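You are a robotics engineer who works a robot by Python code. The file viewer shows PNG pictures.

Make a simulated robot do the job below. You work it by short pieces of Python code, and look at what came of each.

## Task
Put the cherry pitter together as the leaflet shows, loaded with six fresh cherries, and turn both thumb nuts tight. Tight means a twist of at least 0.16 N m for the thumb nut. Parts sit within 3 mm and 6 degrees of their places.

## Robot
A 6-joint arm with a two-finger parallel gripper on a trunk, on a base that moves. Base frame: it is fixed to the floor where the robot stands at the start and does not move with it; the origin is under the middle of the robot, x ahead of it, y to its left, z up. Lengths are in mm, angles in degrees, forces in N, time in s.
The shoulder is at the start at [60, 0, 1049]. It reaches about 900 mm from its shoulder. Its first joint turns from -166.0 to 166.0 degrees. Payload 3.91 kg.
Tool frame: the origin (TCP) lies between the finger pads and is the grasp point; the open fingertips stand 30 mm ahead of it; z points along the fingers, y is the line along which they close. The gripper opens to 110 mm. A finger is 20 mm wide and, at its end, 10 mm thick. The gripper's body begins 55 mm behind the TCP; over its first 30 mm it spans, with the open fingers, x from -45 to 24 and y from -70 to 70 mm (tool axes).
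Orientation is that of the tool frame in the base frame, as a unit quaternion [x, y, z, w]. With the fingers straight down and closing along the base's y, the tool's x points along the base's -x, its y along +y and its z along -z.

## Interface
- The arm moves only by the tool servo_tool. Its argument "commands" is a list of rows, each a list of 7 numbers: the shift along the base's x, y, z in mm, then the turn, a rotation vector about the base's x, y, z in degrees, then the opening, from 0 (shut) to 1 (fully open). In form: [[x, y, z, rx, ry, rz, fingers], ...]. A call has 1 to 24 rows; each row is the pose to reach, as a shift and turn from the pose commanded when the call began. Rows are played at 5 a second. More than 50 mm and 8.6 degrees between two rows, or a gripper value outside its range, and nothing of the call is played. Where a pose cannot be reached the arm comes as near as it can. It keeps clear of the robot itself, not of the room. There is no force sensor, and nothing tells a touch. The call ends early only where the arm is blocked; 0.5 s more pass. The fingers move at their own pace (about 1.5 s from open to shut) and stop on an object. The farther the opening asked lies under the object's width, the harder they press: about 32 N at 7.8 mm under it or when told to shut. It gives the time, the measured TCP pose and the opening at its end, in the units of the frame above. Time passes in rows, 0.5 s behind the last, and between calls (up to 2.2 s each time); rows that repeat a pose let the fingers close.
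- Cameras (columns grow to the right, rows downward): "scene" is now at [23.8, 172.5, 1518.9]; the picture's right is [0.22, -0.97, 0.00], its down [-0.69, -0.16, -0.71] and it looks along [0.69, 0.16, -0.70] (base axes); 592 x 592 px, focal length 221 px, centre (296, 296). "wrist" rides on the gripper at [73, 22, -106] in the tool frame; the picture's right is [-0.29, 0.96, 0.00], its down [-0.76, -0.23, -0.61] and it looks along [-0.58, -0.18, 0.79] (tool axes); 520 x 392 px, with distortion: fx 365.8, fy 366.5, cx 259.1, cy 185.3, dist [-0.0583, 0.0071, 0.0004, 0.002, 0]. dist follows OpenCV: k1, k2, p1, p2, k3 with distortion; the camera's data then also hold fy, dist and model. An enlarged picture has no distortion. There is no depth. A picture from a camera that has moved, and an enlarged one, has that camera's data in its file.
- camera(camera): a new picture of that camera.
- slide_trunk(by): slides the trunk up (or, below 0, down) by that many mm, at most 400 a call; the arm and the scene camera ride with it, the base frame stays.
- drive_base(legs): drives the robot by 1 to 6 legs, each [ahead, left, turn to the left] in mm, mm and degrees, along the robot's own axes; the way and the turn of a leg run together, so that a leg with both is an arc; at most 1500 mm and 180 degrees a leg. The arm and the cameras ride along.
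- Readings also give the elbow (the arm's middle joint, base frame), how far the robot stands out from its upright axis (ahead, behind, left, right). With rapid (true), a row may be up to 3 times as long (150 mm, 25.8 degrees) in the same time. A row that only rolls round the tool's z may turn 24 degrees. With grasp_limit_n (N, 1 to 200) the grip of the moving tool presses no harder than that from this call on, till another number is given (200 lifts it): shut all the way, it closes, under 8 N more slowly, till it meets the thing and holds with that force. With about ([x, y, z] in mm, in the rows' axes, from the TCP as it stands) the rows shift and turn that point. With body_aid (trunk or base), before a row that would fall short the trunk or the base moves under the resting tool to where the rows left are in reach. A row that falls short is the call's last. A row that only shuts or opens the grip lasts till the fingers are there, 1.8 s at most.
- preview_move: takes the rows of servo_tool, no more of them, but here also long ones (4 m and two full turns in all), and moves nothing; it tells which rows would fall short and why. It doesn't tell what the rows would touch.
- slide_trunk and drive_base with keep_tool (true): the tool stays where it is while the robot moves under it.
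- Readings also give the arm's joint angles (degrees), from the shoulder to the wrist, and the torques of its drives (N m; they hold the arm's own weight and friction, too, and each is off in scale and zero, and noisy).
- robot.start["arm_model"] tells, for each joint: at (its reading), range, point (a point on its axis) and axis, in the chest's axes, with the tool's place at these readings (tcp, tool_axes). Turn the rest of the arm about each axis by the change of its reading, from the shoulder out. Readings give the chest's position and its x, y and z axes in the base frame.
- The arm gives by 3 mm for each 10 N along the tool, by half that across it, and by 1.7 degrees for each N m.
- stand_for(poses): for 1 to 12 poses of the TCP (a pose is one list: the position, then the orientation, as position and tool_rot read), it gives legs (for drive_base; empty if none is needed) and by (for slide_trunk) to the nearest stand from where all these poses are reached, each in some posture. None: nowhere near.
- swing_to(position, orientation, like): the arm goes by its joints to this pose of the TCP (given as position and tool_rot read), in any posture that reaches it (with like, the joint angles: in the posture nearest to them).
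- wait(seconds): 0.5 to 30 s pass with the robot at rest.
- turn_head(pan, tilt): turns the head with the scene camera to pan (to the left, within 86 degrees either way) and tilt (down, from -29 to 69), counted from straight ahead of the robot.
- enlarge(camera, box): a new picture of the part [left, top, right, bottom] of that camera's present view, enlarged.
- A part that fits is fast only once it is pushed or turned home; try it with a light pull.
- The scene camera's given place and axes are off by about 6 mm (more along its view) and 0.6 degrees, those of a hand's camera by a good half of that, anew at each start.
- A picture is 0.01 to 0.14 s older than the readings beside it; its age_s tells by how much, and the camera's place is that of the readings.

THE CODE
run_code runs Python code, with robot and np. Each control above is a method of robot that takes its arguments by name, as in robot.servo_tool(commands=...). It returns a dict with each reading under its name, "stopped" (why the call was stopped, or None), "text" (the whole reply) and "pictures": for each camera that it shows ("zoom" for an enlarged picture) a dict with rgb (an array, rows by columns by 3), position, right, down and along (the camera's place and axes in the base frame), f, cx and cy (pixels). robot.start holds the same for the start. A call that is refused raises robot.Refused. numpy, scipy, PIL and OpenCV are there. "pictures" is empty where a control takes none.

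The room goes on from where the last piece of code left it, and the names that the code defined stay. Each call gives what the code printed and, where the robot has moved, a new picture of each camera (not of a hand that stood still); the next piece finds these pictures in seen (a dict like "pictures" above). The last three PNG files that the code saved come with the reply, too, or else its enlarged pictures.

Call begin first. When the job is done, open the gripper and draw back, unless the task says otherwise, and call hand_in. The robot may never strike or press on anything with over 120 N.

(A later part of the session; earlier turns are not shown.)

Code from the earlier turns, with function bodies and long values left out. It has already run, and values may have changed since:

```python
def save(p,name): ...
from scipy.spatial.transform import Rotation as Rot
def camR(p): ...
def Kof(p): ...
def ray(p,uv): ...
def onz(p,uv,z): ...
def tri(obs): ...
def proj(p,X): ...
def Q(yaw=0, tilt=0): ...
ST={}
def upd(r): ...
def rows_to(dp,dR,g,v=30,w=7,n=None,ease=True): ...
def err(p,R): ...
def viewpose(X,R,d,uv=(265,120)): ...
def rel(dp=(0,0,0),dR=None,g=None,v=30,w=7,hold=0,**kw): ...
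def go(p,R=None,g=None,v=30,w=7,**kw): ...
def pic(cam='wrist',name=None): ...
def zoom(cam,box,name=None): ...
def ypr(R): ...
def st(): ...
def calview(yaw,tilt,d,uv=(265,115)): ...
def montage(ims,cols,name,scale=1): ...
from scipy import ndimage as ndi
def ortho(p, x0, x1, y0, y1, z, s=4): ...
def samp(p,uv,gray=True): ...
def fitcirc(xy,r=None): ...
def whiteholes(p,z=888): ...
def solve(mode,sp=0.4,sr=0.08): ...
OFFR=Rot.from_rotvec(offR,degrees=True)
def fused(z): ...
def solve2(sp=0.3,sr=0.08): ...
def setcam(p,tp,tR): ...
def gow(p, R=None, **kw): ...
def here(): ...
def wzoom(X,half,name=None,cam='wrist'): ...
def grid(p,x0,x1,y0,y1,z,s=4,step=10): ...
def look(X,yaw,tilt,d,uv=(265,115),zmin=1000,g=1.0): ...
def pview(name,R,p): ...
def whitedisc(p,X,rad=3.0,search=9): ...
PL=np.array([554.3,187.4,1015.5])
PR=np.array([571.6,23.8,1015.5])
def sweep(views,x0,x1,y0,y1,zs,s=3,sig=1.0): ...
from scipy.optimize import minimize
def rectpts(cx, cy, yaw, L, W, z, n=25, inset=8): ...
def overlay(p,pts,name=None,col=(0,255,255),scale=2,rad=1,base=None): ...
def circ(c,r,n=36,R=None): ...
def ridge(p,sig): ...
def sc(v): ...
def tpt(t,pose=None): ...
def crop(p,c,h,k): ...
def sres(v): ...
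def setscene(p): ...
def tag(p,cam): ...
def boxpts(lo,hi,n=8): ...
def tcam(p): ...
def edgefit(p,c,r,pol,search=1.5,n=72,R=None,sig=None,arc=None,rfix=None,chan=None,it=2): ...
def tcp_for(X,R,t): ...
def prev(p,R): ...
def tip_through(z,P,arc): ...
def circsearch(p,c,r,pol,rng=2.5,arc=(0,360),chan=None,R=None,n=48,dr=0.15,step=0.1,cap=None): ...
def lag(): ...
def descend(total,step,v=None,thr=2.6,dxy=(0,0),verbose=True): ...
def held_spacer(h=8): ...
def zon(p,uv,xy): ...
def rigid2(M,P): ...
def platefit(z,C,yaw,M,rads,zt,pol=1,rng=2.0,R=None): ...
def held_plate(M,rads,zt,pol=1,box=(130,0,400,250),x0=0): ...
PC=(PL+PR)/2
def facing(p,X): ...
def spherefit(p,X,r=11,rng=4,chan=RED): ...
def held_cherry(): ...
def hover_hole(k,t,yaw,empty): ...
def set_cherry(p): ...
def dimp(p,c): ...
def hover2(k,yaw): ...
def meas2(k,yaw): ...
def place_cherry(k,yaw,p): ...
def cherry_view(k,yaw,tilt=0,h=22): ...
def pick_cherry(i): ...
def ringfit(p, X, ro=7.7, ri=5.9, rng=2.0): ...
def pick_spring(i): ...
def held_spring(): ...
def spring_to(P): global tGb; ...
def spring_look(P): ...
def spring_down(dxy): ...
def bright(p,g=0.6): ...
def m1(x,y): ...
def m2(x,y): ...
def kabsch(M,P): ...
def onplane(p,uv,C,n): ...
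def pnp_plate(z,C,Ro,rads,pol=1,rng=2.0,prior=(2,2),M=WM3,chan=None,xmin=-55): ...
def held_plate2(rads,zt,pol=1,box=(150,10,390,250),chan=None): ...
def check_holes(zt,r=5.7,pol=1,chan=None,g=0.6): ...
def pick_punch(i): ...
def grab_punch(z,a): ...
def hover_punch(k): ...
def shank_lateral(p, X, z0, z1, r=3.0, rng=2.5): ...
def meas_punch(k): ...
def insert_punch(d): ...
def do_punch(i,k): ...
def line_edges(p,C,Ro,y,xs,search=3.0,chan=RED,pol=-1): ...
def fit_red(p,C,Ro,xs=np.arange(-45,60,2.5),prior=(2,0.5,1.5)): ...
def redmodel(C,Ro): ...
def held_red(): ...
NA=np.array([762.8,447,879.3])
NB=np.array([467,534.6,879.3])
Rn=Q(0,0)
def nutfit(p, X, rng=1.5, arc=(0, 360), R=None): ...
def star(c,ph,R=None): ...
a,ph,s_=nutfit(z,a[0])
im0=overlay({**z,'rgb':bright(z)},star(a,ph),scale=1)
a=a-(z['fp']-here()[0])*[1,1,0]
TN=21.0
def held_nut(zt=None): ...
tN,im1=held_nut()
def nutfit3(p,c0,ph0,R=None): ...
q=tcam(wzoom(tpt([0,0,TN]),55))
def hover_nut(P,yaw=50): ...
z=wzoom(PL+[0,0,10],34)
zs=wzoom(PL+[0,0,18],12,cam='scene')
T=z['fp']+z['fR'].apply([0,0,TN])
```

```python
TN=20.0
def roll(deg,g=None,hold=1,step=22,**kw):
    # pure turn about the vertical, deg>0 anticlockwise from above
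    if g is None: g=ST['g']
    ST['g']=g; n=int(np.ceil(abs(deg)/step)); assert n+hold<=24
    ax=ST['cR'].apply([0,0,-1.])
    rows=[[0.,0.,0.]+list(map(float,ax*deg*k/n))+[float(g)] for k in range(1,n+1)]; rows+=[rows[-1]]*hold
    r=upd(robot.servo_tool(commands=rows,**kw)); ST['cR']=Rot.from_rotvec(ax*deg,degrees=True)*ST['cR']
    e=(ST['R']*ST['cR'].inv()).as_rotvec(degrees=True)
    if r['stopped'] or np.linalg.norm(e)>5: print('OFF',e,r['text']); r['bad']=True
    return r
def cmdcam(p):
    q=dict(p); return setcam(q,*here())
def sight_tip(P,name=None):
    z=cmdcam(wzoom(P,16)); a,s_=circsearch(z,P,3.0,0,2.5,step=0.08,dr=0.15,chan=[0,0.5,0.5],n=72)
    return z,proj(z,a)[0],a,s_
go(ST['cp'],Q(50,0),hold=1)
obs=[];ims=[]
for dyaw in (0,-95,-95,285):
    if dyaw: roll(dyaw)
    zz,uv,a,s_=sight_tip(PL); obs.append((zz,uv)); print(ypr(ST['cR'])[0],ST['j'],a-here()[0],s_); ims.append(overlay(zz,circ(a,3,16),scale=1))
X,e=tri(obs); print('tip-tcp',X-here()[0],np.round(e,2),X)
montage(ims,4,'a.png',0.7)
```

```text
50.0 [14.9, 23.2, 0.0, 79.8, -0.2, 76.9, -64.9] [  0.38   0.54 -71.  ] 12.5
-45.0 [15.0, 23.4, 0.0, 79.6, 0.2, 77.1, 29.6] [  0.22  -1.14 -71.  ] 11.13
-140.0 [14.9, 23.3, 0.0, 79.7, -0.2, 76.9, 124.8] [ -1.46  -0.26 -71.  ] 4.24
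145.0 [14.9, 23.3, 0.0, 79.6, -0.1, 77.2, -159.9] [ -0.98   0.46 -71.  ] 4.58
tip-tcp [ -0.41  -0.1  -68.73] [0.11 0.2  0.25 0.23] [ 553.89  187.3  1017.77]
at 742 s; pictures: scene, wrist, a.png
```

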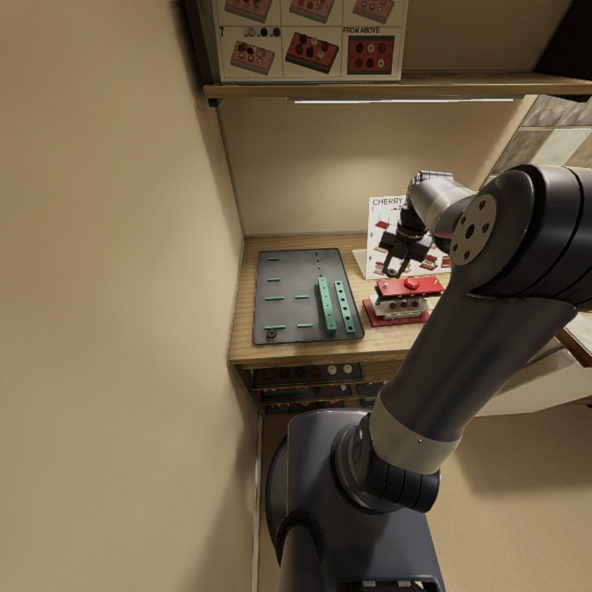

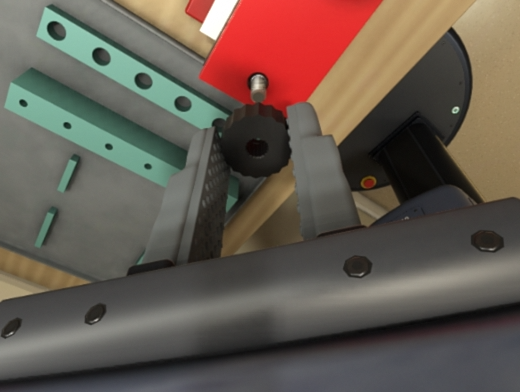

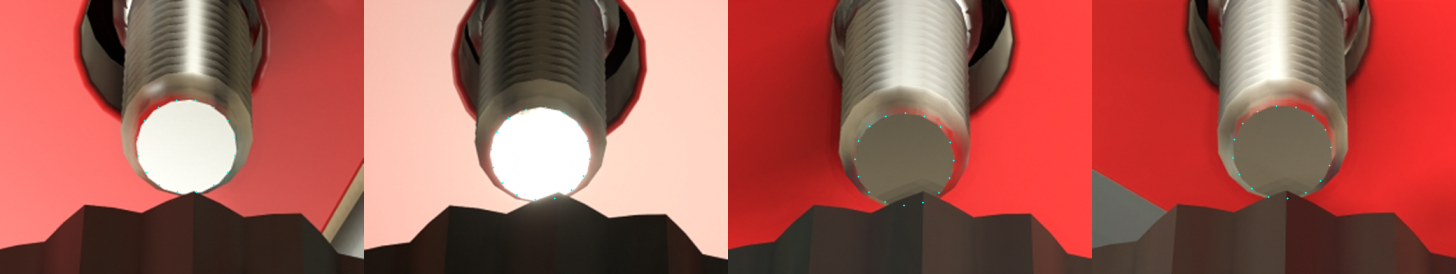

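```python
rel([-0.41,-0.1,-31],v=7,hold=1); st(); print(ST['r']['joint torques'])
ims=[]
for i in range(5):
    rel([0,0,-1.6],v=1,hold=1); print(round(here()[0][2],1),lag(),ST['r']['joint torques'])
    ims.append(bright(wzoom(PL-[0,0,2],11,cam='scene'))[100:492,100:492])
    if lag()[2]>2.2: break
montage(ims,3,'a.png')
```

```text
cmd [ 555.23  188.33 1054.27] [145.  -0.   0.] | meas-cmd [-0.33 -0.33  0.63] [-0.04  0.25  0.31] w 28.6 j [14.9, 25.0, 0.0, 82.9, -0.1, 72.2, -160.3] t 743.0 trunk 101.0
[-0.34, -13.2, -0.67, -7.45, 0.04, 0.08, -0.01]
1053.9 [-0.19 -1.6  -0.3 ] [-0.56, -13.52, -0.41, -7.72, 0.01, 0.12, 0.05]
1052.3 [ 0.21 -1.2  -0.4 ] [0.28, -13.63, -0.46, -7.77, 0.11, 0.08, -0.01]
1050.7 [ 1.31 -0.1  -0.1 ] [-0.18, -13.51, -0.54, -7.98, 0.06, 0.17, 0.01]
1049.1 [ 0.41 -0.9  -1.3 ] [-0.19, -14.01, -0.46, -7.79, 0.03, 0.15, 0.0]
1047.5 [ 0.51 -0.9  -0.7 ] [-0.09, -14.36, -0.53, -7.45, 0.04, 0.06, 0.0]
at 747 s; pictures: scene, wrist, a.png
```

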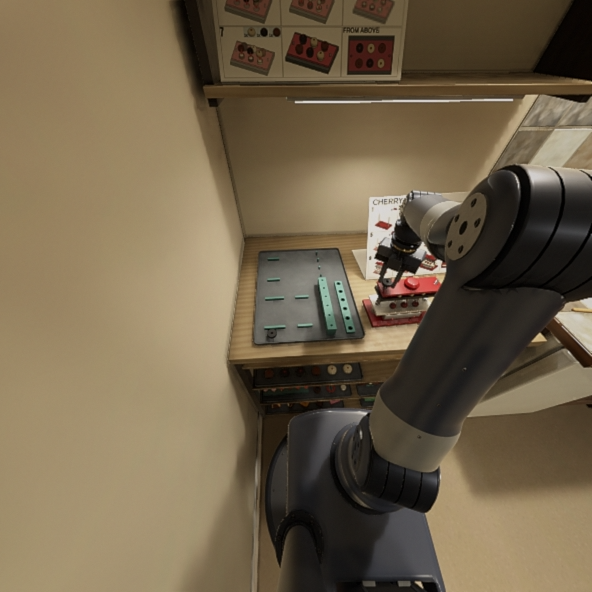

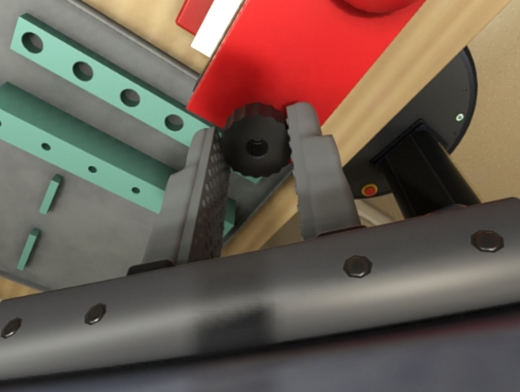

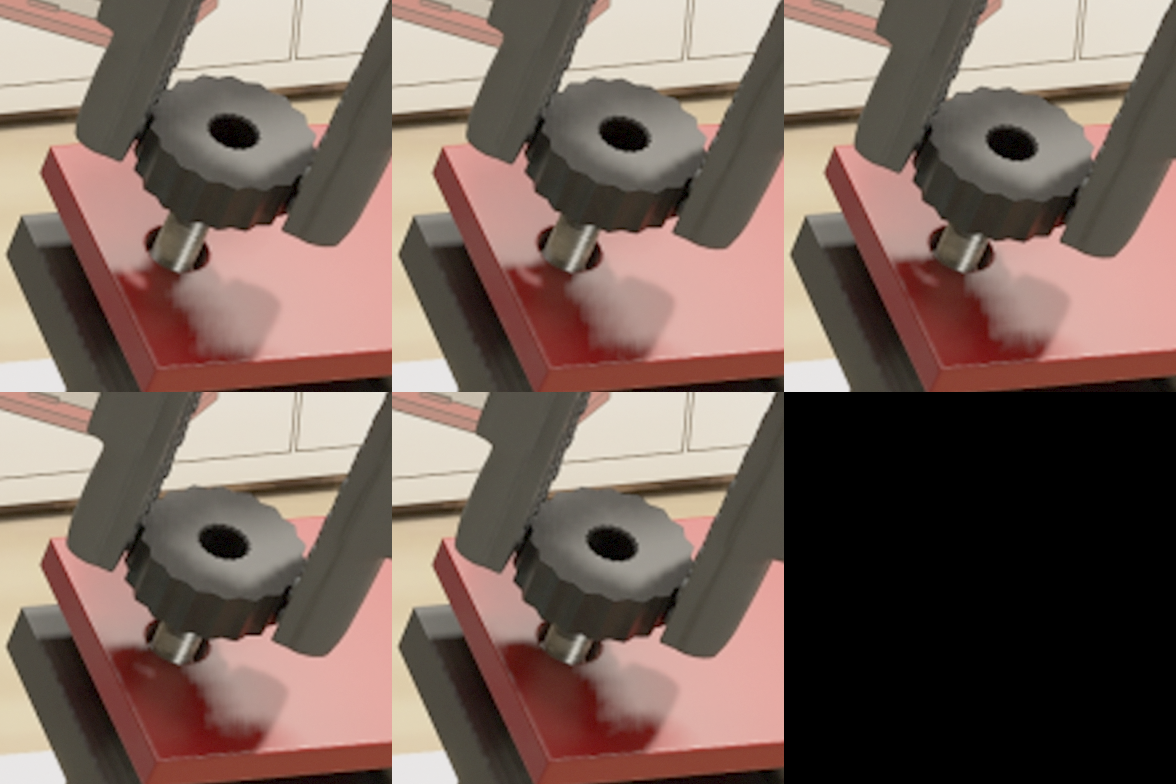

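```python
def nut_z(P,zg,show=None):
    zs=wzoom([P[0],P[1],zg-4],11,cam='scene'); im=ndi.gaussian_filter(np.log(zs['rgb'].astype(np.float32).mean(2)+8),1.0)
    d=np.array(P)-zs['position']; u=np.array([-d[1],d[0],0]); u/=np.linalg.norm(u)
    th=np.linspace(0,2*np.pi,40,endpoint=False); U=np.c_[np.cos(th),np.sin(th),0*th]
    dz,du=np.meshgrid(np.arange(-4,4,0.05),np.arange(-1.5,1.5,0.1),indexing='ij')
    C=np.array([P[0],P[1],zg])+dz.reshape(-1,1)*[0,0,1]+du.reshape(-1,1)*u
    def S(r):
        uv=proj(zs,(C[:,None]+r*U[None]).reshape(-1,3)); return ndi.map_coordinates(im,[uv[:,1],uv[:,0]],order=1).reshape(len(C),-1)
    s=(S(5.1)-S(3.9)).mean(1); k=s.argmax()
    o=overlay({**zs,'rgb':bright(zs)},circ(C[k],4.5,12),scale=1)[100:492,100:492]
    return round(float(C[k][2]),2),round(float(du.ravel()[k]),2),round(float(s[k]),2),o
ims=[]
for i in range(5):
    m=nut_z(PL,here()[0][2]-TN); print(round(here()[0][2]-TN,1),m[:3],lag(),ST['r']['joint torques']); ims.append(m[3])
    if m[0]-(here()[0][2]-TN)>1.6 or i==4: break
    rel([0,0,-1.6],v=1,hold=1)
montage(ims,3,'a.png')
```

```text
1027.5 (1025.7, -0.3, 1.84) [ 0.51 -0.9  -0.7 ] [-0.09, -14.36, -0.53, -7.45, 0.04, 0.06, 0.0]
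1025.9 (1023.6, -0.5, 1.8) [ 0.21 -0.2  -1.5 ] [-0.21, -14.27, -0.54, -7.64, 0.03, 0.17, -0.02]
1024.3 (1021.8, -0.3, 1.76) [-0.09 -0.   -0.4 ] [-0.08, -14.29, -0.59, -7.59, 0.05, 0.19, 0.0]
1022.7 (1020.8, -0.7, 1.5) [ 0.61 -0.1  -0.9 ] [-0.48, -14.28, -0.76, -7.21, 0.06, 0.12, 0.01]
1021.1 (1018.9, -0.6, 1.07) [ 0.61 -0.7  -1.  ] [-0.13, -13.72, -0.6, -7.69, 0.09, 0.29, 0.0]
at 750 s; pictures: scene, wrist, a.png
```

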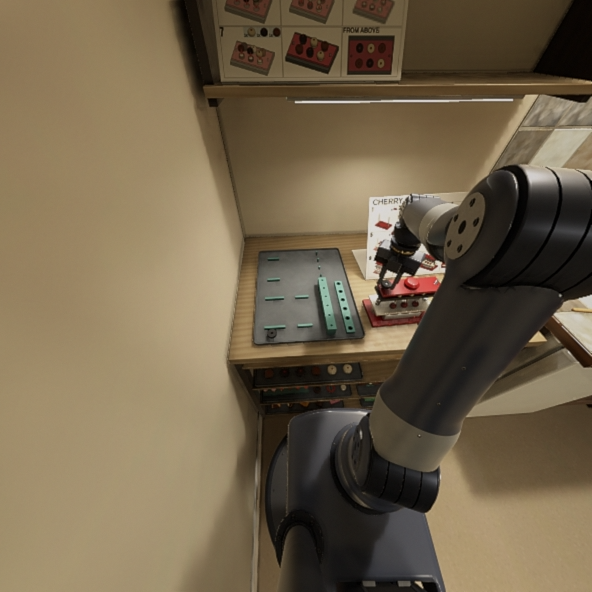

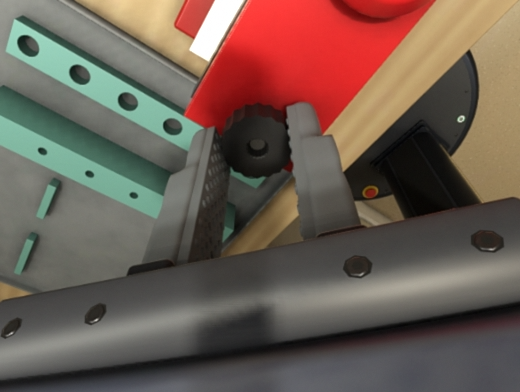

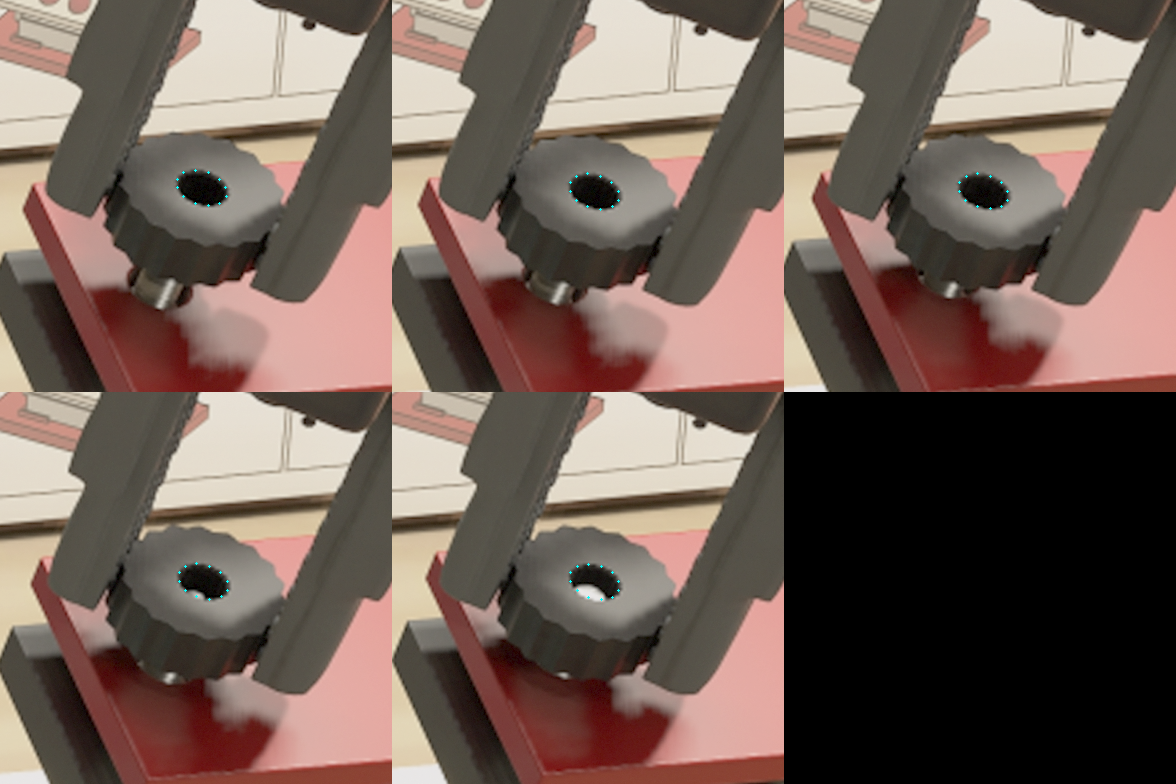

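```python
ims=[]
for i in range(6):
    rel([0,0,-1.2],v=1,hold=1)
    zc=here()[0][2]-TN
    m=nut_z(PL,zc-1); print(round(zc,1),m[:3],round(m[0]-zc,2),lag(),ST['r']['joint torques']); ims.append(m[3])
    if m[0]-zc>-0.6: break
montage(ims,3,'a.png'); save(bright(wzoom(tpt([0,0,TN]),55)),'b.png')
```

```text
1019.9 (1018.8, -0.5, 1.02) -1.1 [ 0.61 -0.7   0.2 ] [-0.08, -12.59, -0.66, -6.13, 0.12, 0.32, -0.04]
1018.7 (1018.85, -0.5, 1.04) 0.15 [ 0.61 -0.7   1.4 ] [-0.33, -11.52, -0.55, -5.25, 0.2, 0.36, -0.04]
at 751 s; pictures: scene, wrist, a.png, b.png
```

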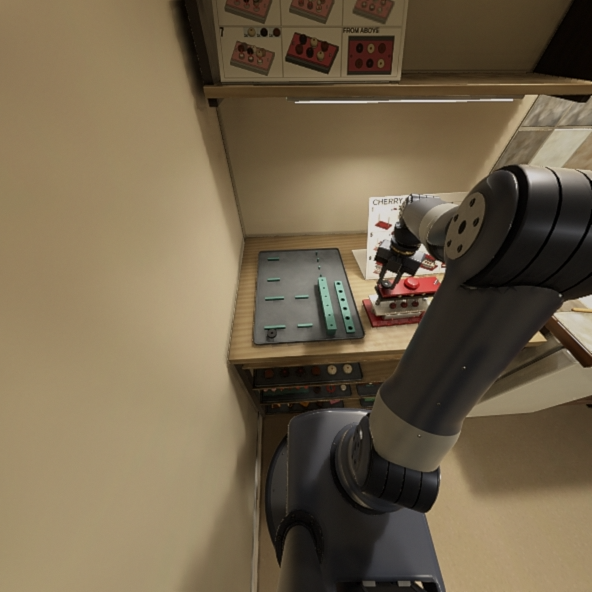

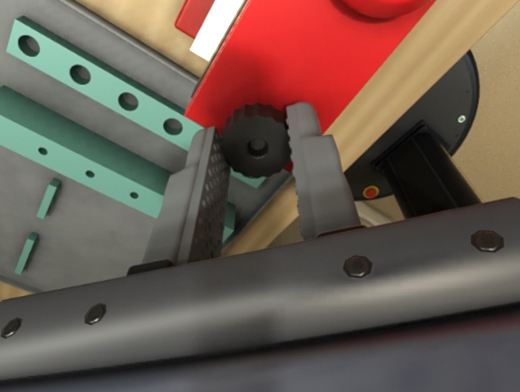

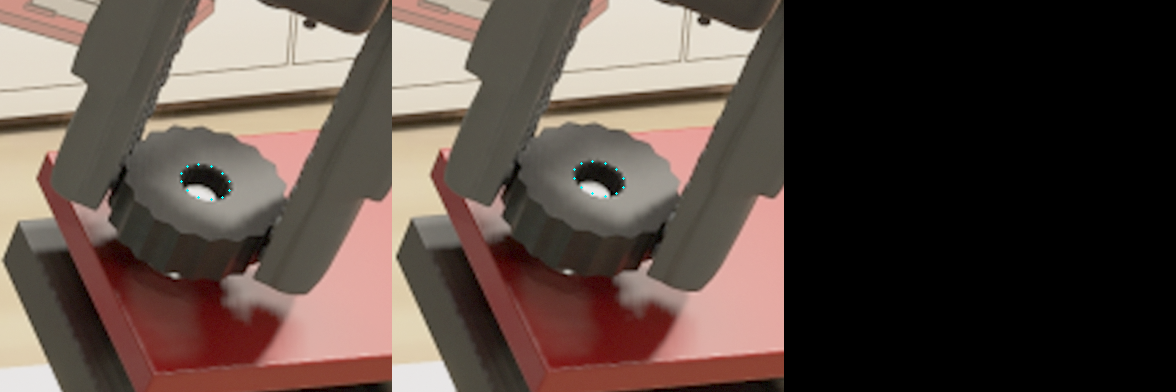

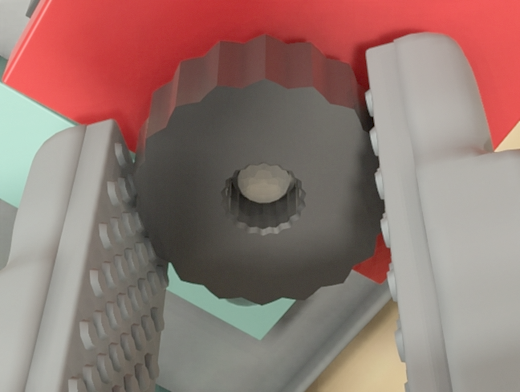

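```python
REF=wzoom(PC-[0,0,100],42,cam='scene')
def rep(tagtxt=''):
    e=(ST['R']*(OFFR*ST['cR']).inv()).as_rotvec(degrees=True)
    print(tagtxt,'yaw',round(ypr(ST['cR'])[0],1),'j7',ST['j'][6],'rot err',np.round(e,2),'lag',np.round(lag(),1),'tq',ST['r']['joint torques'],'w',ST['w'])
ims=[]
for i in range(4):
    r=roll(-80,step=14); rep()
    if r.get('bad') or abs(ST['r']['joint torques'][6])>0.25: break
m=nut_z(PL,1017.5); print(m[:3]); 
montage([m[3],bright(wzoom(tpt([0,0,TN]),55))],2,'a.png')
```

```text
yaw 65.0 j7 -80.4 rot err [-0.06 -0.03  0.19] lag [-0.2 -0.3  0.9] tq [-0.59, -11.84, -0.68, -6.18, 0.23, -0.16, -0.03] w 28.3
 yaw -15.0 j7 -0.5 rot err [0.04 0.03 0.3 ] lag [-0.4  0.1  0.6] tq [0.71, -11.23, -0.84, -6.66, -0.33, -0.36, 0.03] w 28.3
 yaw -95.0 j7 79.4 rot err [0.13 0.27 0.32] lag [-0.3  0.1  1.4] tq [0.86, -12.03, -0.6, -7.5, -0.09, -0.05, -0.02] w 28.3
 yaw -175.0 j7 159.4 rot err [0.27 0.04 0.28] lag [ 0.  -0.3  1.1] tq [-0.13, -12.45, -0.46, -6.25, 0.07, 0.29, -0.02] w 28.3
(1021.45, 0.7, 0.35)
at 757 s; pictures: scene, wrist, a.png
```

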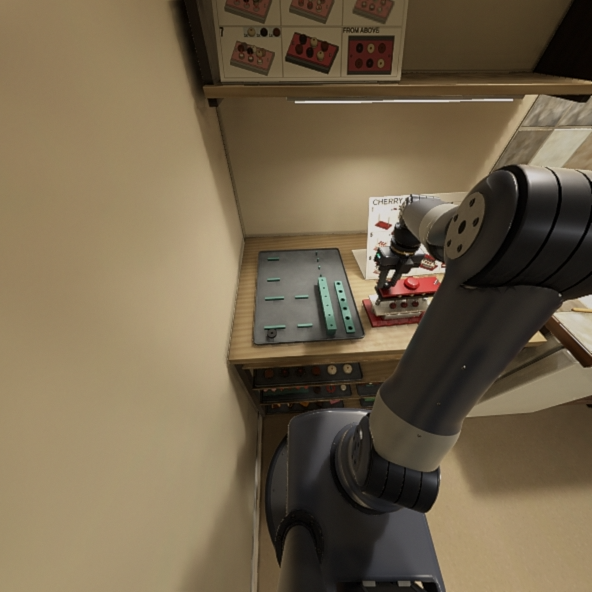

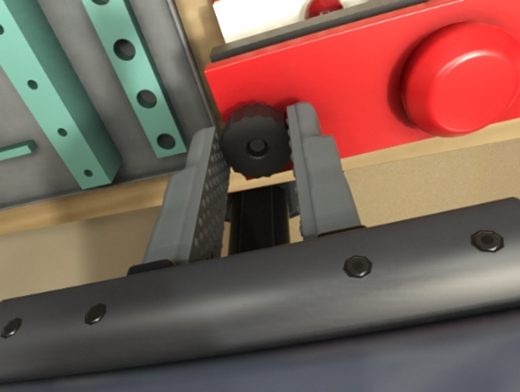

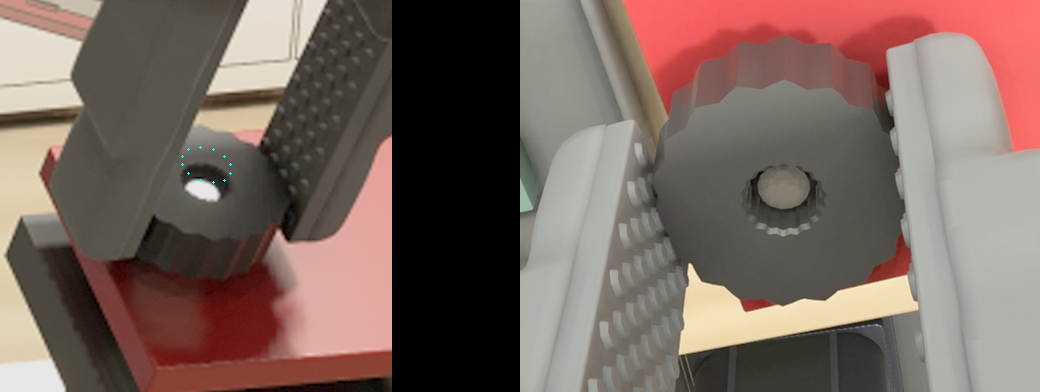

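```python
def nut_z(P,zg):
    zs=wzoom([P[0],P[1],zg-4],11,cam='scene'); im=ndi.gaussian_filter(np.log(zs['rgb'].astype(np.float32).mean(2)+8),1.0)
    d=np.array(P)-zs['position']; u=np.array([-d[1],d[0],0]); u/=np.linalg.norm(u); a0=np.arctan2(d[1],d[0])
    th=a0+np.linspace(-1.7,1.7,40); U=np.c_[np.cos(th),np.sin(th),0*th]
    dz,du=np.meshgrid(np.arange(-3,3,0.05),np.arange(-1.0,0.5,0.1),indexing='ij')
    C=np.array([P[0],P[1],zg])+dz.reshape(-1,1)*[0,0,1]+du.reshape(-1,1)*u
    def S(r):
        uv=proj(zs,(C[:,None]+r*U[None]).reshape(-1,3)); return ndi.map_coordinates(im,[uv[:,1],uv[:,0]],order=1).reshape(len(C),-1)
    s=(S(5.1)-S(3.9)).mean(1); k=s.argmax()
    o=overlay({**zs,'rgb':bright(zs)},circ(C[k],4.5,12),scale=1)[100:492,100:492]
    return round(float(C[k][2]),2),round(float(du.ravel()[k]),2),round(float(s[k]),2),o
rel([0,0,0.8],v=1); rel(g=42/110,hold=1)
roll(320); rep()
m=nut_z(PL,1017.5); print(m[:3])
def nut_in_tool(zt):
    z=wzoom(tpt([0,0,zt]),55); q=tcam(z)
    c,ph,s2=nutfit(q,[0,0,zt],1.5); c,ph,s2=nutfit3(q,c,ph); print('nut in tool',c,round(ph,1),s2)
    return c,ph,overlay({**q,'rgb':bright(q)},np.r_[star(c,ph),circ(c,4.3,16)],scale=1)
c,ph,o=nut_in_tool(20)
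montage([m[3],o],2,'a.png')
```

```text
yaw 145.0 j7 -159.9 rot err [-0.36  0.28  0.12] lag [ 0.4  0.1 -2.3] tq [-0.06, -14.22, -0.47, -7.27, 0.07, 0.03, 0.02] w 42.5
(1017.6, -0.6, 1.18)
nut in tool [-0.24  0.38 18.64] 16.7 0.54
at 762 s; pictures: scene, wrist, a.png
```

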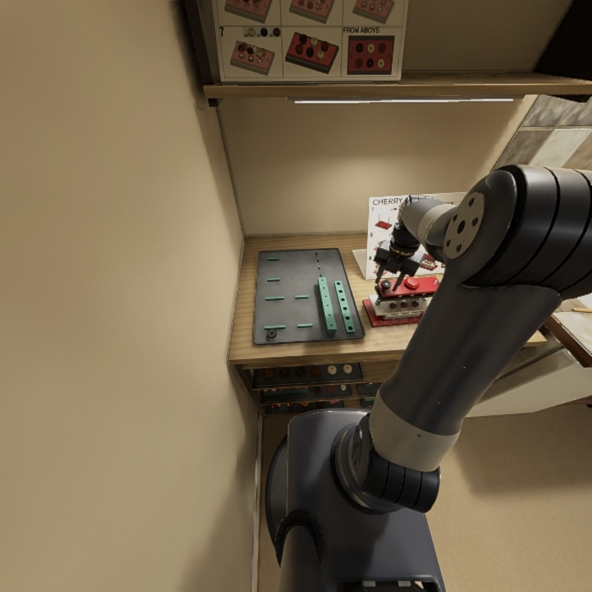

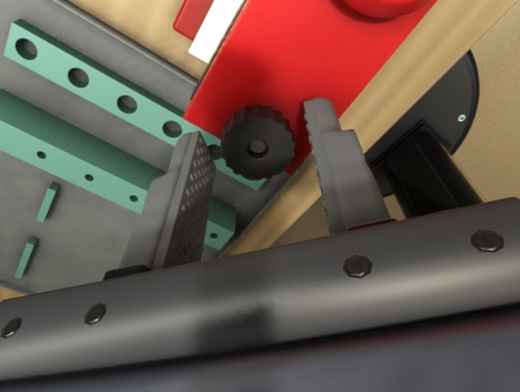

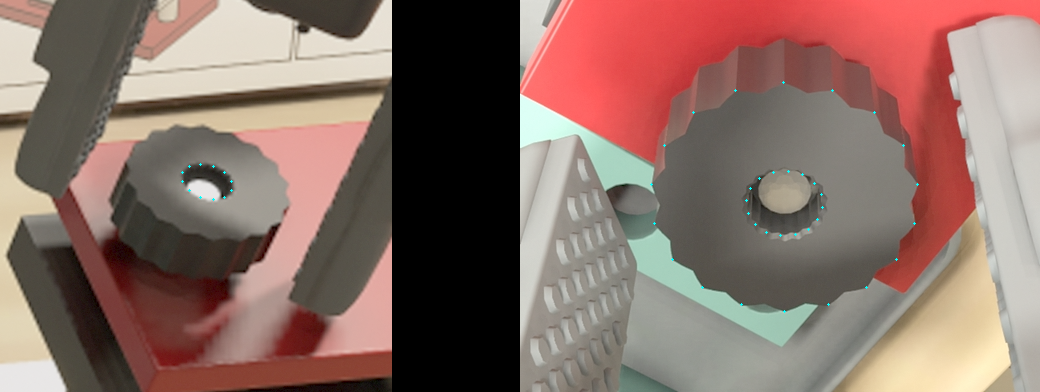

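```python
def recenter(zt=20):
    c,ph,o=nut_in_tool(zt)
    d=here()[1].apply(c-[0,0,20]); assert np.linalg.norm(d)<3.5
    if np.linalg.norm(d[:2])<0.3: d[:2]=0
    rel(d,v=1,hold=1); return d
def stroke(F=7,total=320,seg=80,lim=0.1):
    rel(g=0,hold=1,grasp_limit_n=F); done=0; hit=False
    while done<total-1e-6:
        if done in (80,240): rel([0,0,-0.55],v=1)
        r=roll(-seg,step=12); done+=seg; rep()
        if r.get('bad') or abs(ST['r']['joint torques'][6])>lim: hit=True; break
    return done,hit
def back(done):
    rel(g=42/110,hold=1); roll(done)
ZN=1017.7
for n in range(3):
    recenter(); done,hit=stroke()
    if hit: break
    back(done); m=nut_z(PL,ZN-1.1); ZN=m[0]; print('nut top',m[:3])
montage([m[3],bright(wzoom(tpt([0,0,TN]),55))],2,'a.png')
```

```text
nut in tool [-0.24  0.38 18.64] 16.6 0.54
 yaw 65.0 j7 -80.5 rot err [ 0.   -0.13  0.13] lag [ 0.3 -1.  -1.8] tq [-0.45, -14.65, -0.68, -7.51, 0.08, 0.44, 0.01] w 29.1
 yaw -15.0 j7 0.0 rot err [ 0.07  0.26 -0.28] lag [ 0.1 -0.3 -1.3] tq [0.82, -14.08, -0.59, -9.06, -0.14, -0.29, 0.03] w 29.1
 yaw -95.0 j7 79.8 rot err [ 0.36 -0.15 -0.32] lag [ 0.4 -0.1 -1.5] tq [1.36, -14.22, -0.41, -7.84, -0.37, 0.18, 0.02] w 29.1
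 yaw -175.0 j7 159.9 rot err [ 0.16 -0.08 -0.17] lag [ 0.9 -0.4 -0.5] tq [1.28, -13.56, -0.66, -6.87, -0.42, 0.11, 0.03] w 29.1
nut top (1016.7, -0.6, 0.98)
nut in tool [-0.01 -0.28 20.79] 17.1 0.52
 yaw 65.0 j7 -79.9 rot err [-0.11  0.48 -0.22] lag [ 0.4 -0.  -2.2] tq [0.38, -14.25, -0.61, -9.58, -0.08, -0.31, 0.03] w 29.4
 yaw -15.0 j7 -0.5 rot err [ 0.27 -0.    0.19] lag [-1.1  0.3 -1.8] tq [0.87, -15.06, -0.64, -8.8, -0.14, -0.36, 0.01] w 29.7
 yaw -95.0 j7 79.7 rot err [ 0.29  0.26 -0.16] lag [ 0.1 -1.9 -1.7] tq [-0.37, -14.53, -0.71, -7.74, 0.21, 0.35, 0.0] w 28.5
 yaw -175.0 j7 160.0 rot err [-0.09  0.37 -0.06] lag [ 0.3  0.3 -1.3] tq [-0.63, -14.51, -0.78, -9.07, 0.18, -0.31, -0.02] w 28.5
nut top (1015.7, -0.6, 0.81)
nut in tool [-0.08 -0.05 19.51] 4.7 0.52
 yaw 65.0 j7 -80.1 rot err [-0.08  0.22  0.03] lag [ 0.3 -1.  -1.4] tq [0.68, -13.09, -0.68, -8.08, -0.16, -0.13, -0.02] w 29.2
 yaw -15.0 j7 -0.1 rot err [ 0.07  0.26 -0.15] lag [-0.2  0.5 -1.9] tq [1.11, -13.3, -0.55, -6.77, -0.25, 0.36, 0.02] w 29.2
 yaw -95.0 j7 79.9 rot err [-0.02  0.44  0.16] lag [ 0.1  0.7 -2.2] tq [-0.1, -14.17, -0.52, -8.67, 0.16, -0.11, 0.0] w 29.2
 yaw -175.0 j7 159.8 rot err [-0.07 -0.09  0.05] lag [ 0.4 -0.1 -0.2] tq [-0.16, -13.49, -0.63, -6.33, 0.03, 0.45, 0.0] w 29.2
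nut top (1014.8, -0.6, 0.69)
at 805 s; pictures: scene, wrist, a.png
```

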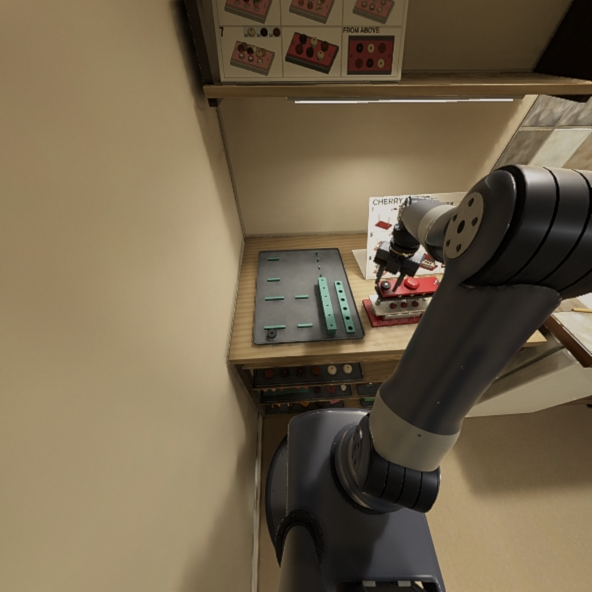

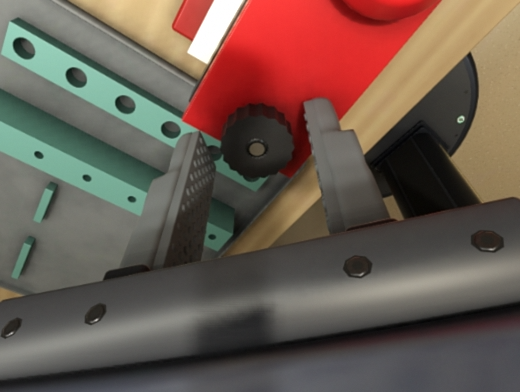

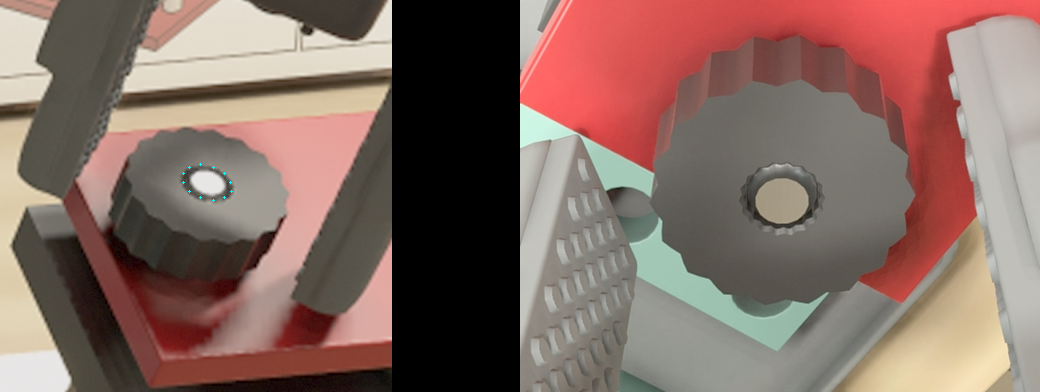

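```python
for n in range(3):
    recenter(); done,hit=stroke(seg=40,lim=0.085)
    if hit: break
    back(done); m=nut_z(PL,ZN-1.1); ZN=m[0]; print('nut top',m[:3])
print(done,hit)
montage([bright(wzoom(PL-[0,0,6],11,cam='scene'))[100:492,100:492],bright(wzoom(tpt([0,0,TN]),55))],2,'a.png')
```

```text
nut in tool [-0.14  0.1  19.76] 4.7 0.47
 yaw 105.0 j7 -120.2 rot err [-0.03 -0.06  0.15] lag [ 0.   0.4 -1.7] tq [-0.14, -14.57, -0.68, -7.76, 0.06, 0.53, 0.04] w 29.2
 yaw 65.0 j7 -80.1 rot err [-0.15 -0.09  0.19] lag [ 0.   0.5 -1.8] tq [-0.41, -14.17, -0.7, -7.76, 0.11, 0.46, 0.02] w 29.2
 yaw 25.0 j7 -40.0 rot err [-0.23  0.2  -0.04] lag [ 0.3  1.2 -1.5] tq [0.05, -13.63, -0.69, -6.23, 0.2, 0.49, -0.07] w 29.2
 yaw -15.0 j7 0.0 rot err [-0.03  0.38 -0.15] lag [-0.1  1.3 -1.9] tq [-0.63, -13.04, -0.44, -8.03, 0.19, -0.05, 0.08] w 28.9
 yaw -55.0 j7 39.9 rot err [-0.01  0.18  0.01] lag [ 0.1  1.4 -1.7] tq [-0.22, -13.52, -0.63, -6.97, 0.01, 0.33, 0.1] w 29.1
200 True
at 813 s; pictures: scene, wrist, a.png
```

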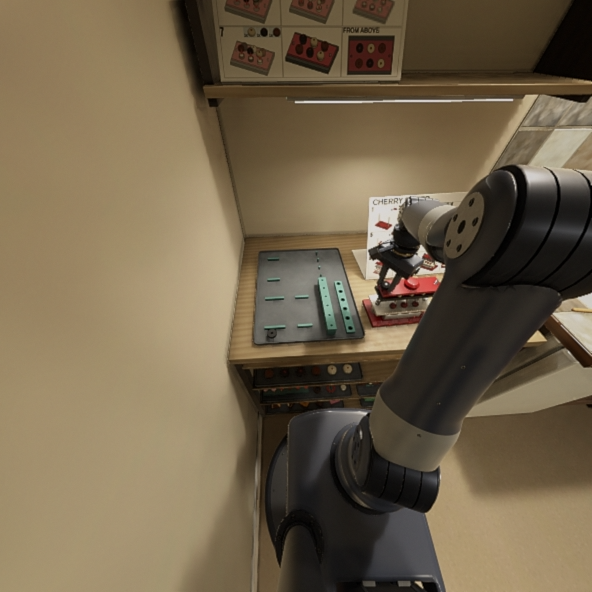

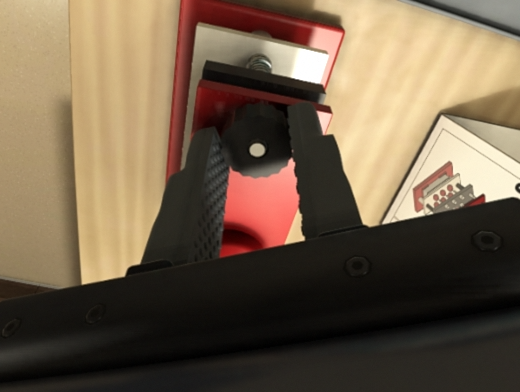

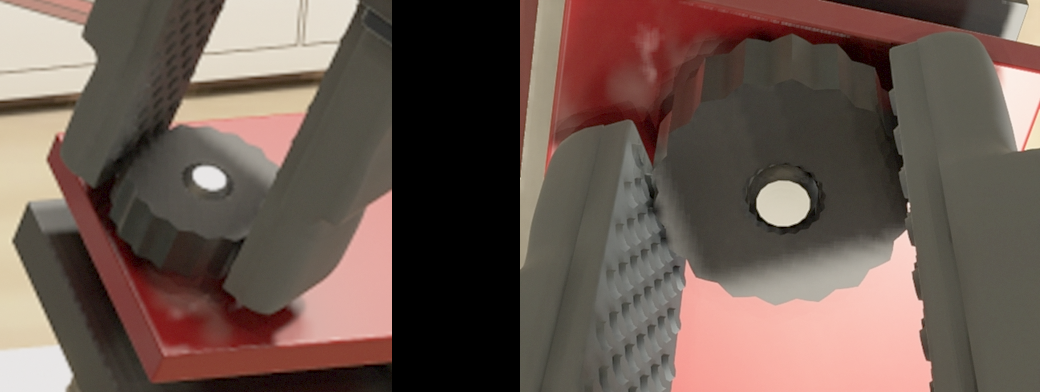

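```python
def tq(n=8):
    v=[upd(robot.wait(seconds=0.5))['joint torques'][6] for i in range(n)]; return round(float(np.mean(v)),3),round(float(np.std(v)/np.sqrt(n)),3)
def phase(zt=19.5):
    z=wzoom(tpt([0,0,zt]),55); q=tcam(z); c,ph,s2=nutfit(q,[0,0,zt],0.9); return round(ph,1),s2,np.round(c[:2],2).tolist()
print(tq(),phase())
for i in range(3):
    roll(-6,step=3); print(tq(4),phase(),ST['w'])
wzoom(PC-[0,0,40],38,'a.png',cam='scene')
```

```text
(0.013, 0.008) (np.float64(0.2), np.float64(0.41), [0.01, 0.21])
(0.06, 0.004) (np.float64(14.8), np.float64(0.43), [0.3, 0.26]) 29.7
(0.048, 0.013) (np.float64(8.9), np.float64(0.48), [0.19, 0.21]) 29.5
(0.015, 0.011) (np.float64(2.2), np.float64(0.45), [0.15, 0.27]) 29.5
at 825 s; pictures: scene, wrist, a.png
```

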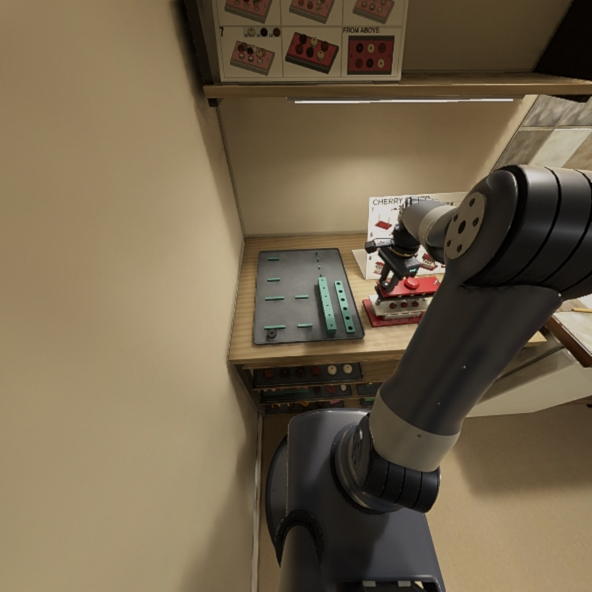

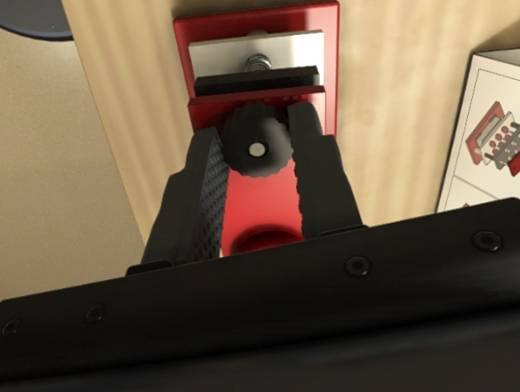

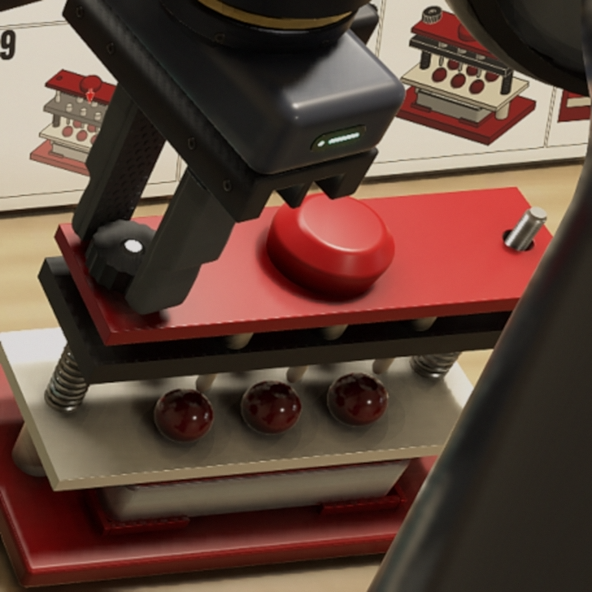

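```python
rel(g=44/110,hold=1); rel([0,0,25],v=8); rel([0,0,50])
LN=here()[0].copy(); print(LN,ypr(ST['cR']))
Rn=Q(0,0)
gow([500,400,1100],Rn,g=46/110); gow([NB[0],NB[1],1000],Rn); gow([NB[0],NB[1],945],Rn); gow([NB[0],NB[1],925],Rn,v=6,hold=1); st()
z=wzoom(NB,50); a=circsearch(z,NB,4.3,1,3,step=0.1,dr=0.3); a,ph,s_=nutfit(z,a[0],0.9); a,ph,s_=nutfit3(z,a,ph); print(a-NB,ph,s_,z['fp']-here()[0])
overlay({**z,'rgb':bright(z)},np.r_[star(a,ph),circ(a,4.3,16)],'a.png',scale=1)
```

```text
[ 553.47  187.12 1111.94] [-73.  -0.   0.]
cmd [468.34 535.63 923.77] [-0.22 -0.03  0.04] | meas-cmd [-1.34 -1.43 -0.37] [-0.04  0.09  0.22] w 46.1 j [-34.8, 33.1, 0.0, 97.5, 0.2, 49.5, 34.7] t 835.2 trunk 101.0
[-0.27  0.42  0.65] 1.8188077772947118 0.58 [ 0.36 -0.07 -0.77]
at 835 s; pictures: scene, wrist, a.png
```

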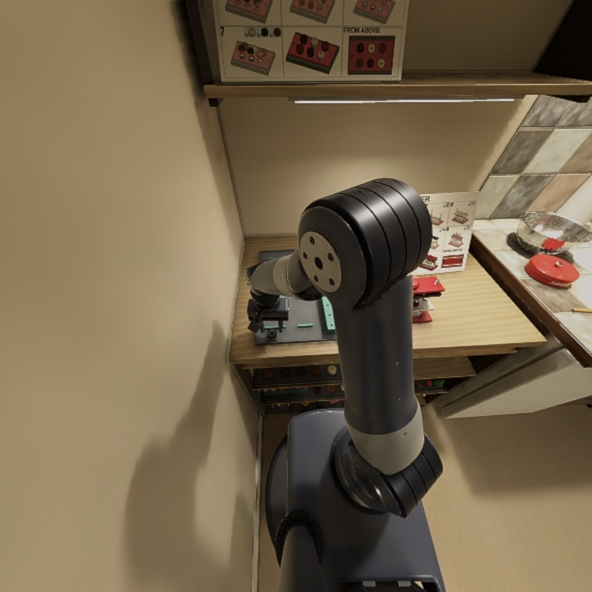

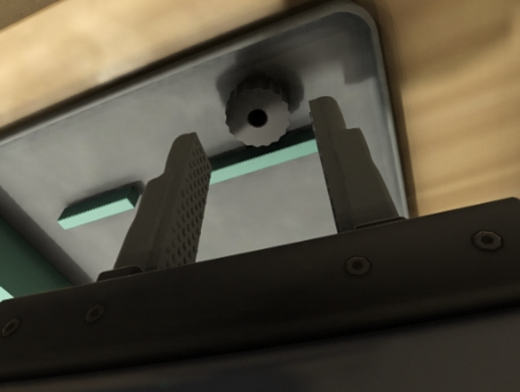

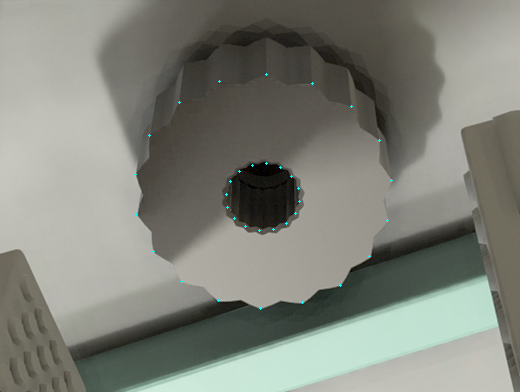

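```python
a=a-(z['fp']-here()[0])
gow([a[0],a[1],a[2]+20],Rn,v=6,hold=1); print(lag())
rel(g=0,hold=1,grasp_limit_n=20); st()
rel([0,0,20],v=6); rel([0,0,40],hold=1)
c,ph,o=nut_in_tool(20); tN=c
gow([500,400,1105])
hover_nut(PR,40); rel([0,0,1]); go(ST['cp'],Q(40,0),hold=1); st()
obs=[];ims=[o]
for dyaw in (0,-100,-100,288):
    if dyaw: roll(dyaw)
    zz,uv,a,s_=sight_tip(PR); obs.append((zz,uv)); print(ypr(ST['cR'])[0],ST['j'],a-here()[0],s_); ims.append(overlay(zz,circ(a,3,16),scale=1))
X,e=tri(obs); print('tip-tcp',X-here()[0],np.round(e,2),X)
montage(ims,3,'a.png',0.7)
```

```text
[ 0.93  1.41 -0.42]
cmd [467.71 536.12 899.49] [-0.22 -0.03  0.04] | meas-cmd [-0.61  0.08  0.71] [-0.27  0.2   0.22] w 29.2 j [-35.0, 36.1, 0.0, 98.2, 0.0, 46.0, 34.9] t 838.5 trunk 101.0
nut in tool [ 0.    0.14 19.79] 18.1 0.42
cmd [ 572.94   24.83 1085.27] [40. -0.  0.] | meas-cmd [-1.14 -1.63  0.73] [-0.04  0.11  0.35] w 29.2 j [32.2, 35.9, 0.0, 61.1, 0.1, 83.1, -72.6] t 848.9 trunk 101.0
40.0 [32.2, 35.9, 0.0, 61.1, 0.1, 83.1, -72.6] [  0.46   1.02 -71.  ] 11.59
-60.00000000000001 [32.1, 36.1, 0.0, 60.9, 0.0, 83.3, 27.6] [  0.22  -0.26 -71.  ] 9.75
-160.00000000000006 [32.1, 35.8, 0.0, 61.2, 0.0, 83.1, 127.5] [ -0.42  -0.18 -71.  ] 5.16
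127.99999999999996 [32.2, 36.0, 0.0, 61.0, 0.1, 83.1, -160.3] [  0.86   0.78 -71.  ] 3.53
tip-tcp [  0.31   0.31 -69.89] [0.6  0.22 0.52 0.71] [ 571.91   24.11 1016.61]
at 855 s; pictures: scene, wrist, a.png
```

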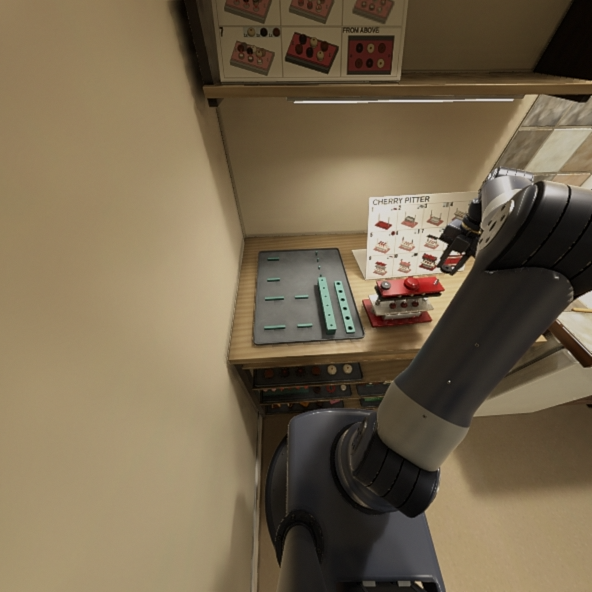

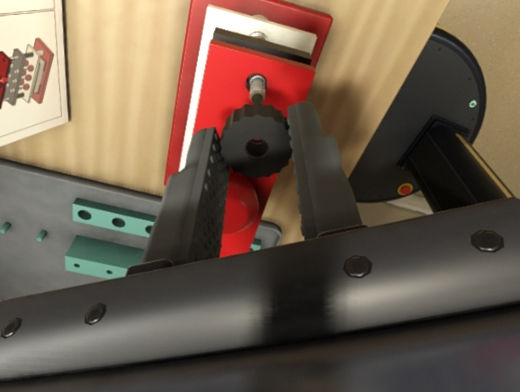

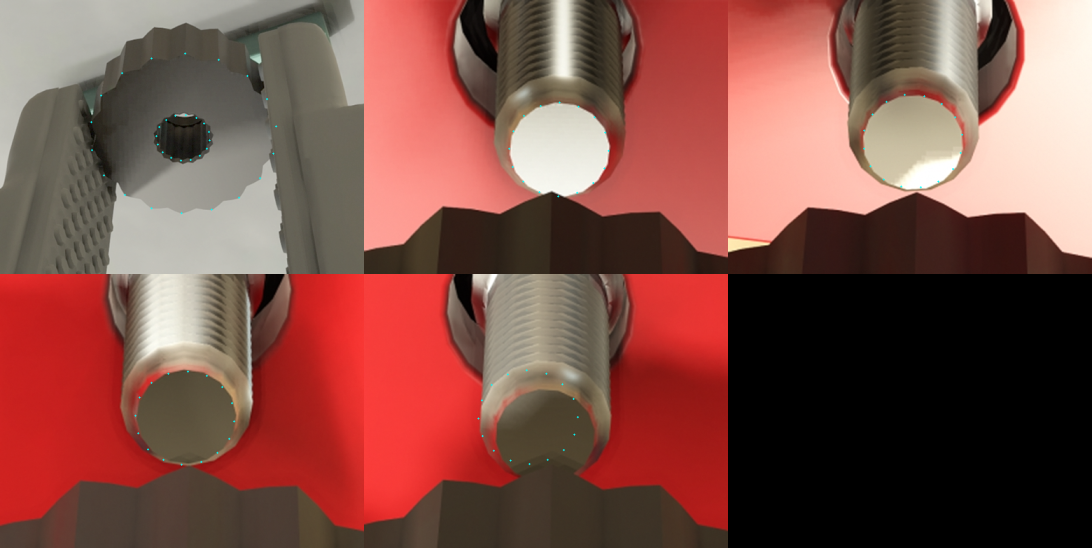

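```python
obs[3]=(obs[3][0],np.array([260.,231.]))
X,e=tri(obs); d=X-here()[0]; print('tip-tcp',d,np.round(e,2))
assert np.linalg.norm(d[:2])<1.5
rel([d[0],d[1],d[2]+34+3],v=7,hold=1)
ims=[];offs=[]
for i in range(14):
    rel([0,0,-2 if i<5 else -1.2],v=1,hold=1)
    zc=here()[0][2]-19.8
    m=nut_z(PR,zc-0.7); offs.append(m[0]-zc); print(round(zc,1),m[:3],round(m[0]-zc,2),lag(),ST['r']['joint torques']); ims.append(m[3])
    if i>0 and offs[-1]-min(offs)>1.9: break
montage(ims[-3:],3,'a.png'); save(bright(wzoom(tpt([0,0,TN]),55)),'b.png')
```

```text
tip-tcp [ -0.04   0.44 -69.32] [0.34 0.1  0.67 0.38]
1032.4 (1030.58, -0.1, 1.42) -1.8 [ 0.44 -0.94 -0.28] [0.27, -17.17, -0.55, -7.89, 0.08, 0.06, -0.04]
1030.4 (1028.58, -0.1, 1.34) -1.8 [ 0.54 -0.24 -1.68] [0.28, -17.53, -0.71, -8.1, 0.12, 0.06, -0.03]
1028.4 (1026.23, 0.4, 1.29) -2.15 [ 0.54 -0.64 -0.68] [0.3, -18.41, -0.68, -7.83, 0.11, 0.17, -0.08]
1026.4 (1024.58, -0.3, 1.27) -1.8 [ 0.54 -0.44 -1.68] [0.11, -17.47, -0.78, -7.88, 0.1, 0.15, -0.04]
1024.4 (1022.43, -0.7, 1.19) -1.95 [-0.36 -0.14 -0.08] [0.37, -17.83, -0.61, -7.97, -0.11, 0.08, -0.02]
1023.2 (1021.73, -0.4, 1.23) -1.45 [ 0.84 -0.54 -0.08] [0.53, -18.23, -0.64, -7.6, 0.0, -0.01, -0.04]
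1022.0 (1019.68, -0.5, 1.16) -2.3 [-0.16  0.06 -1.68] [1.12, -18.55, -0.75, -7.86, -0.09, 0.16, -0.07]
1020.8 (1018.68, -0.3, 1.2) -2.1 [-0.16  0.06 -0.58] [0.65, -16.81, -0.78, -7.47, -0.21, 0.26, -0.01]
1019.6 (1018.73, -0.0, 1.22) -0.85 [-0.16  0.06  0.62] [-0.08, -15.9, -0.74, -7.51, 0.06, -0.22, -0.04]
1018.4 (1018.68, -0.2, 1.27) 0.3 [-0.16  0.06  1.82] [0.3, -13.42, -0.76, -5.5, -0.24, 0.26, -0.02]
at 865 s; pictures: scene, wrist, a.png, b.png
```

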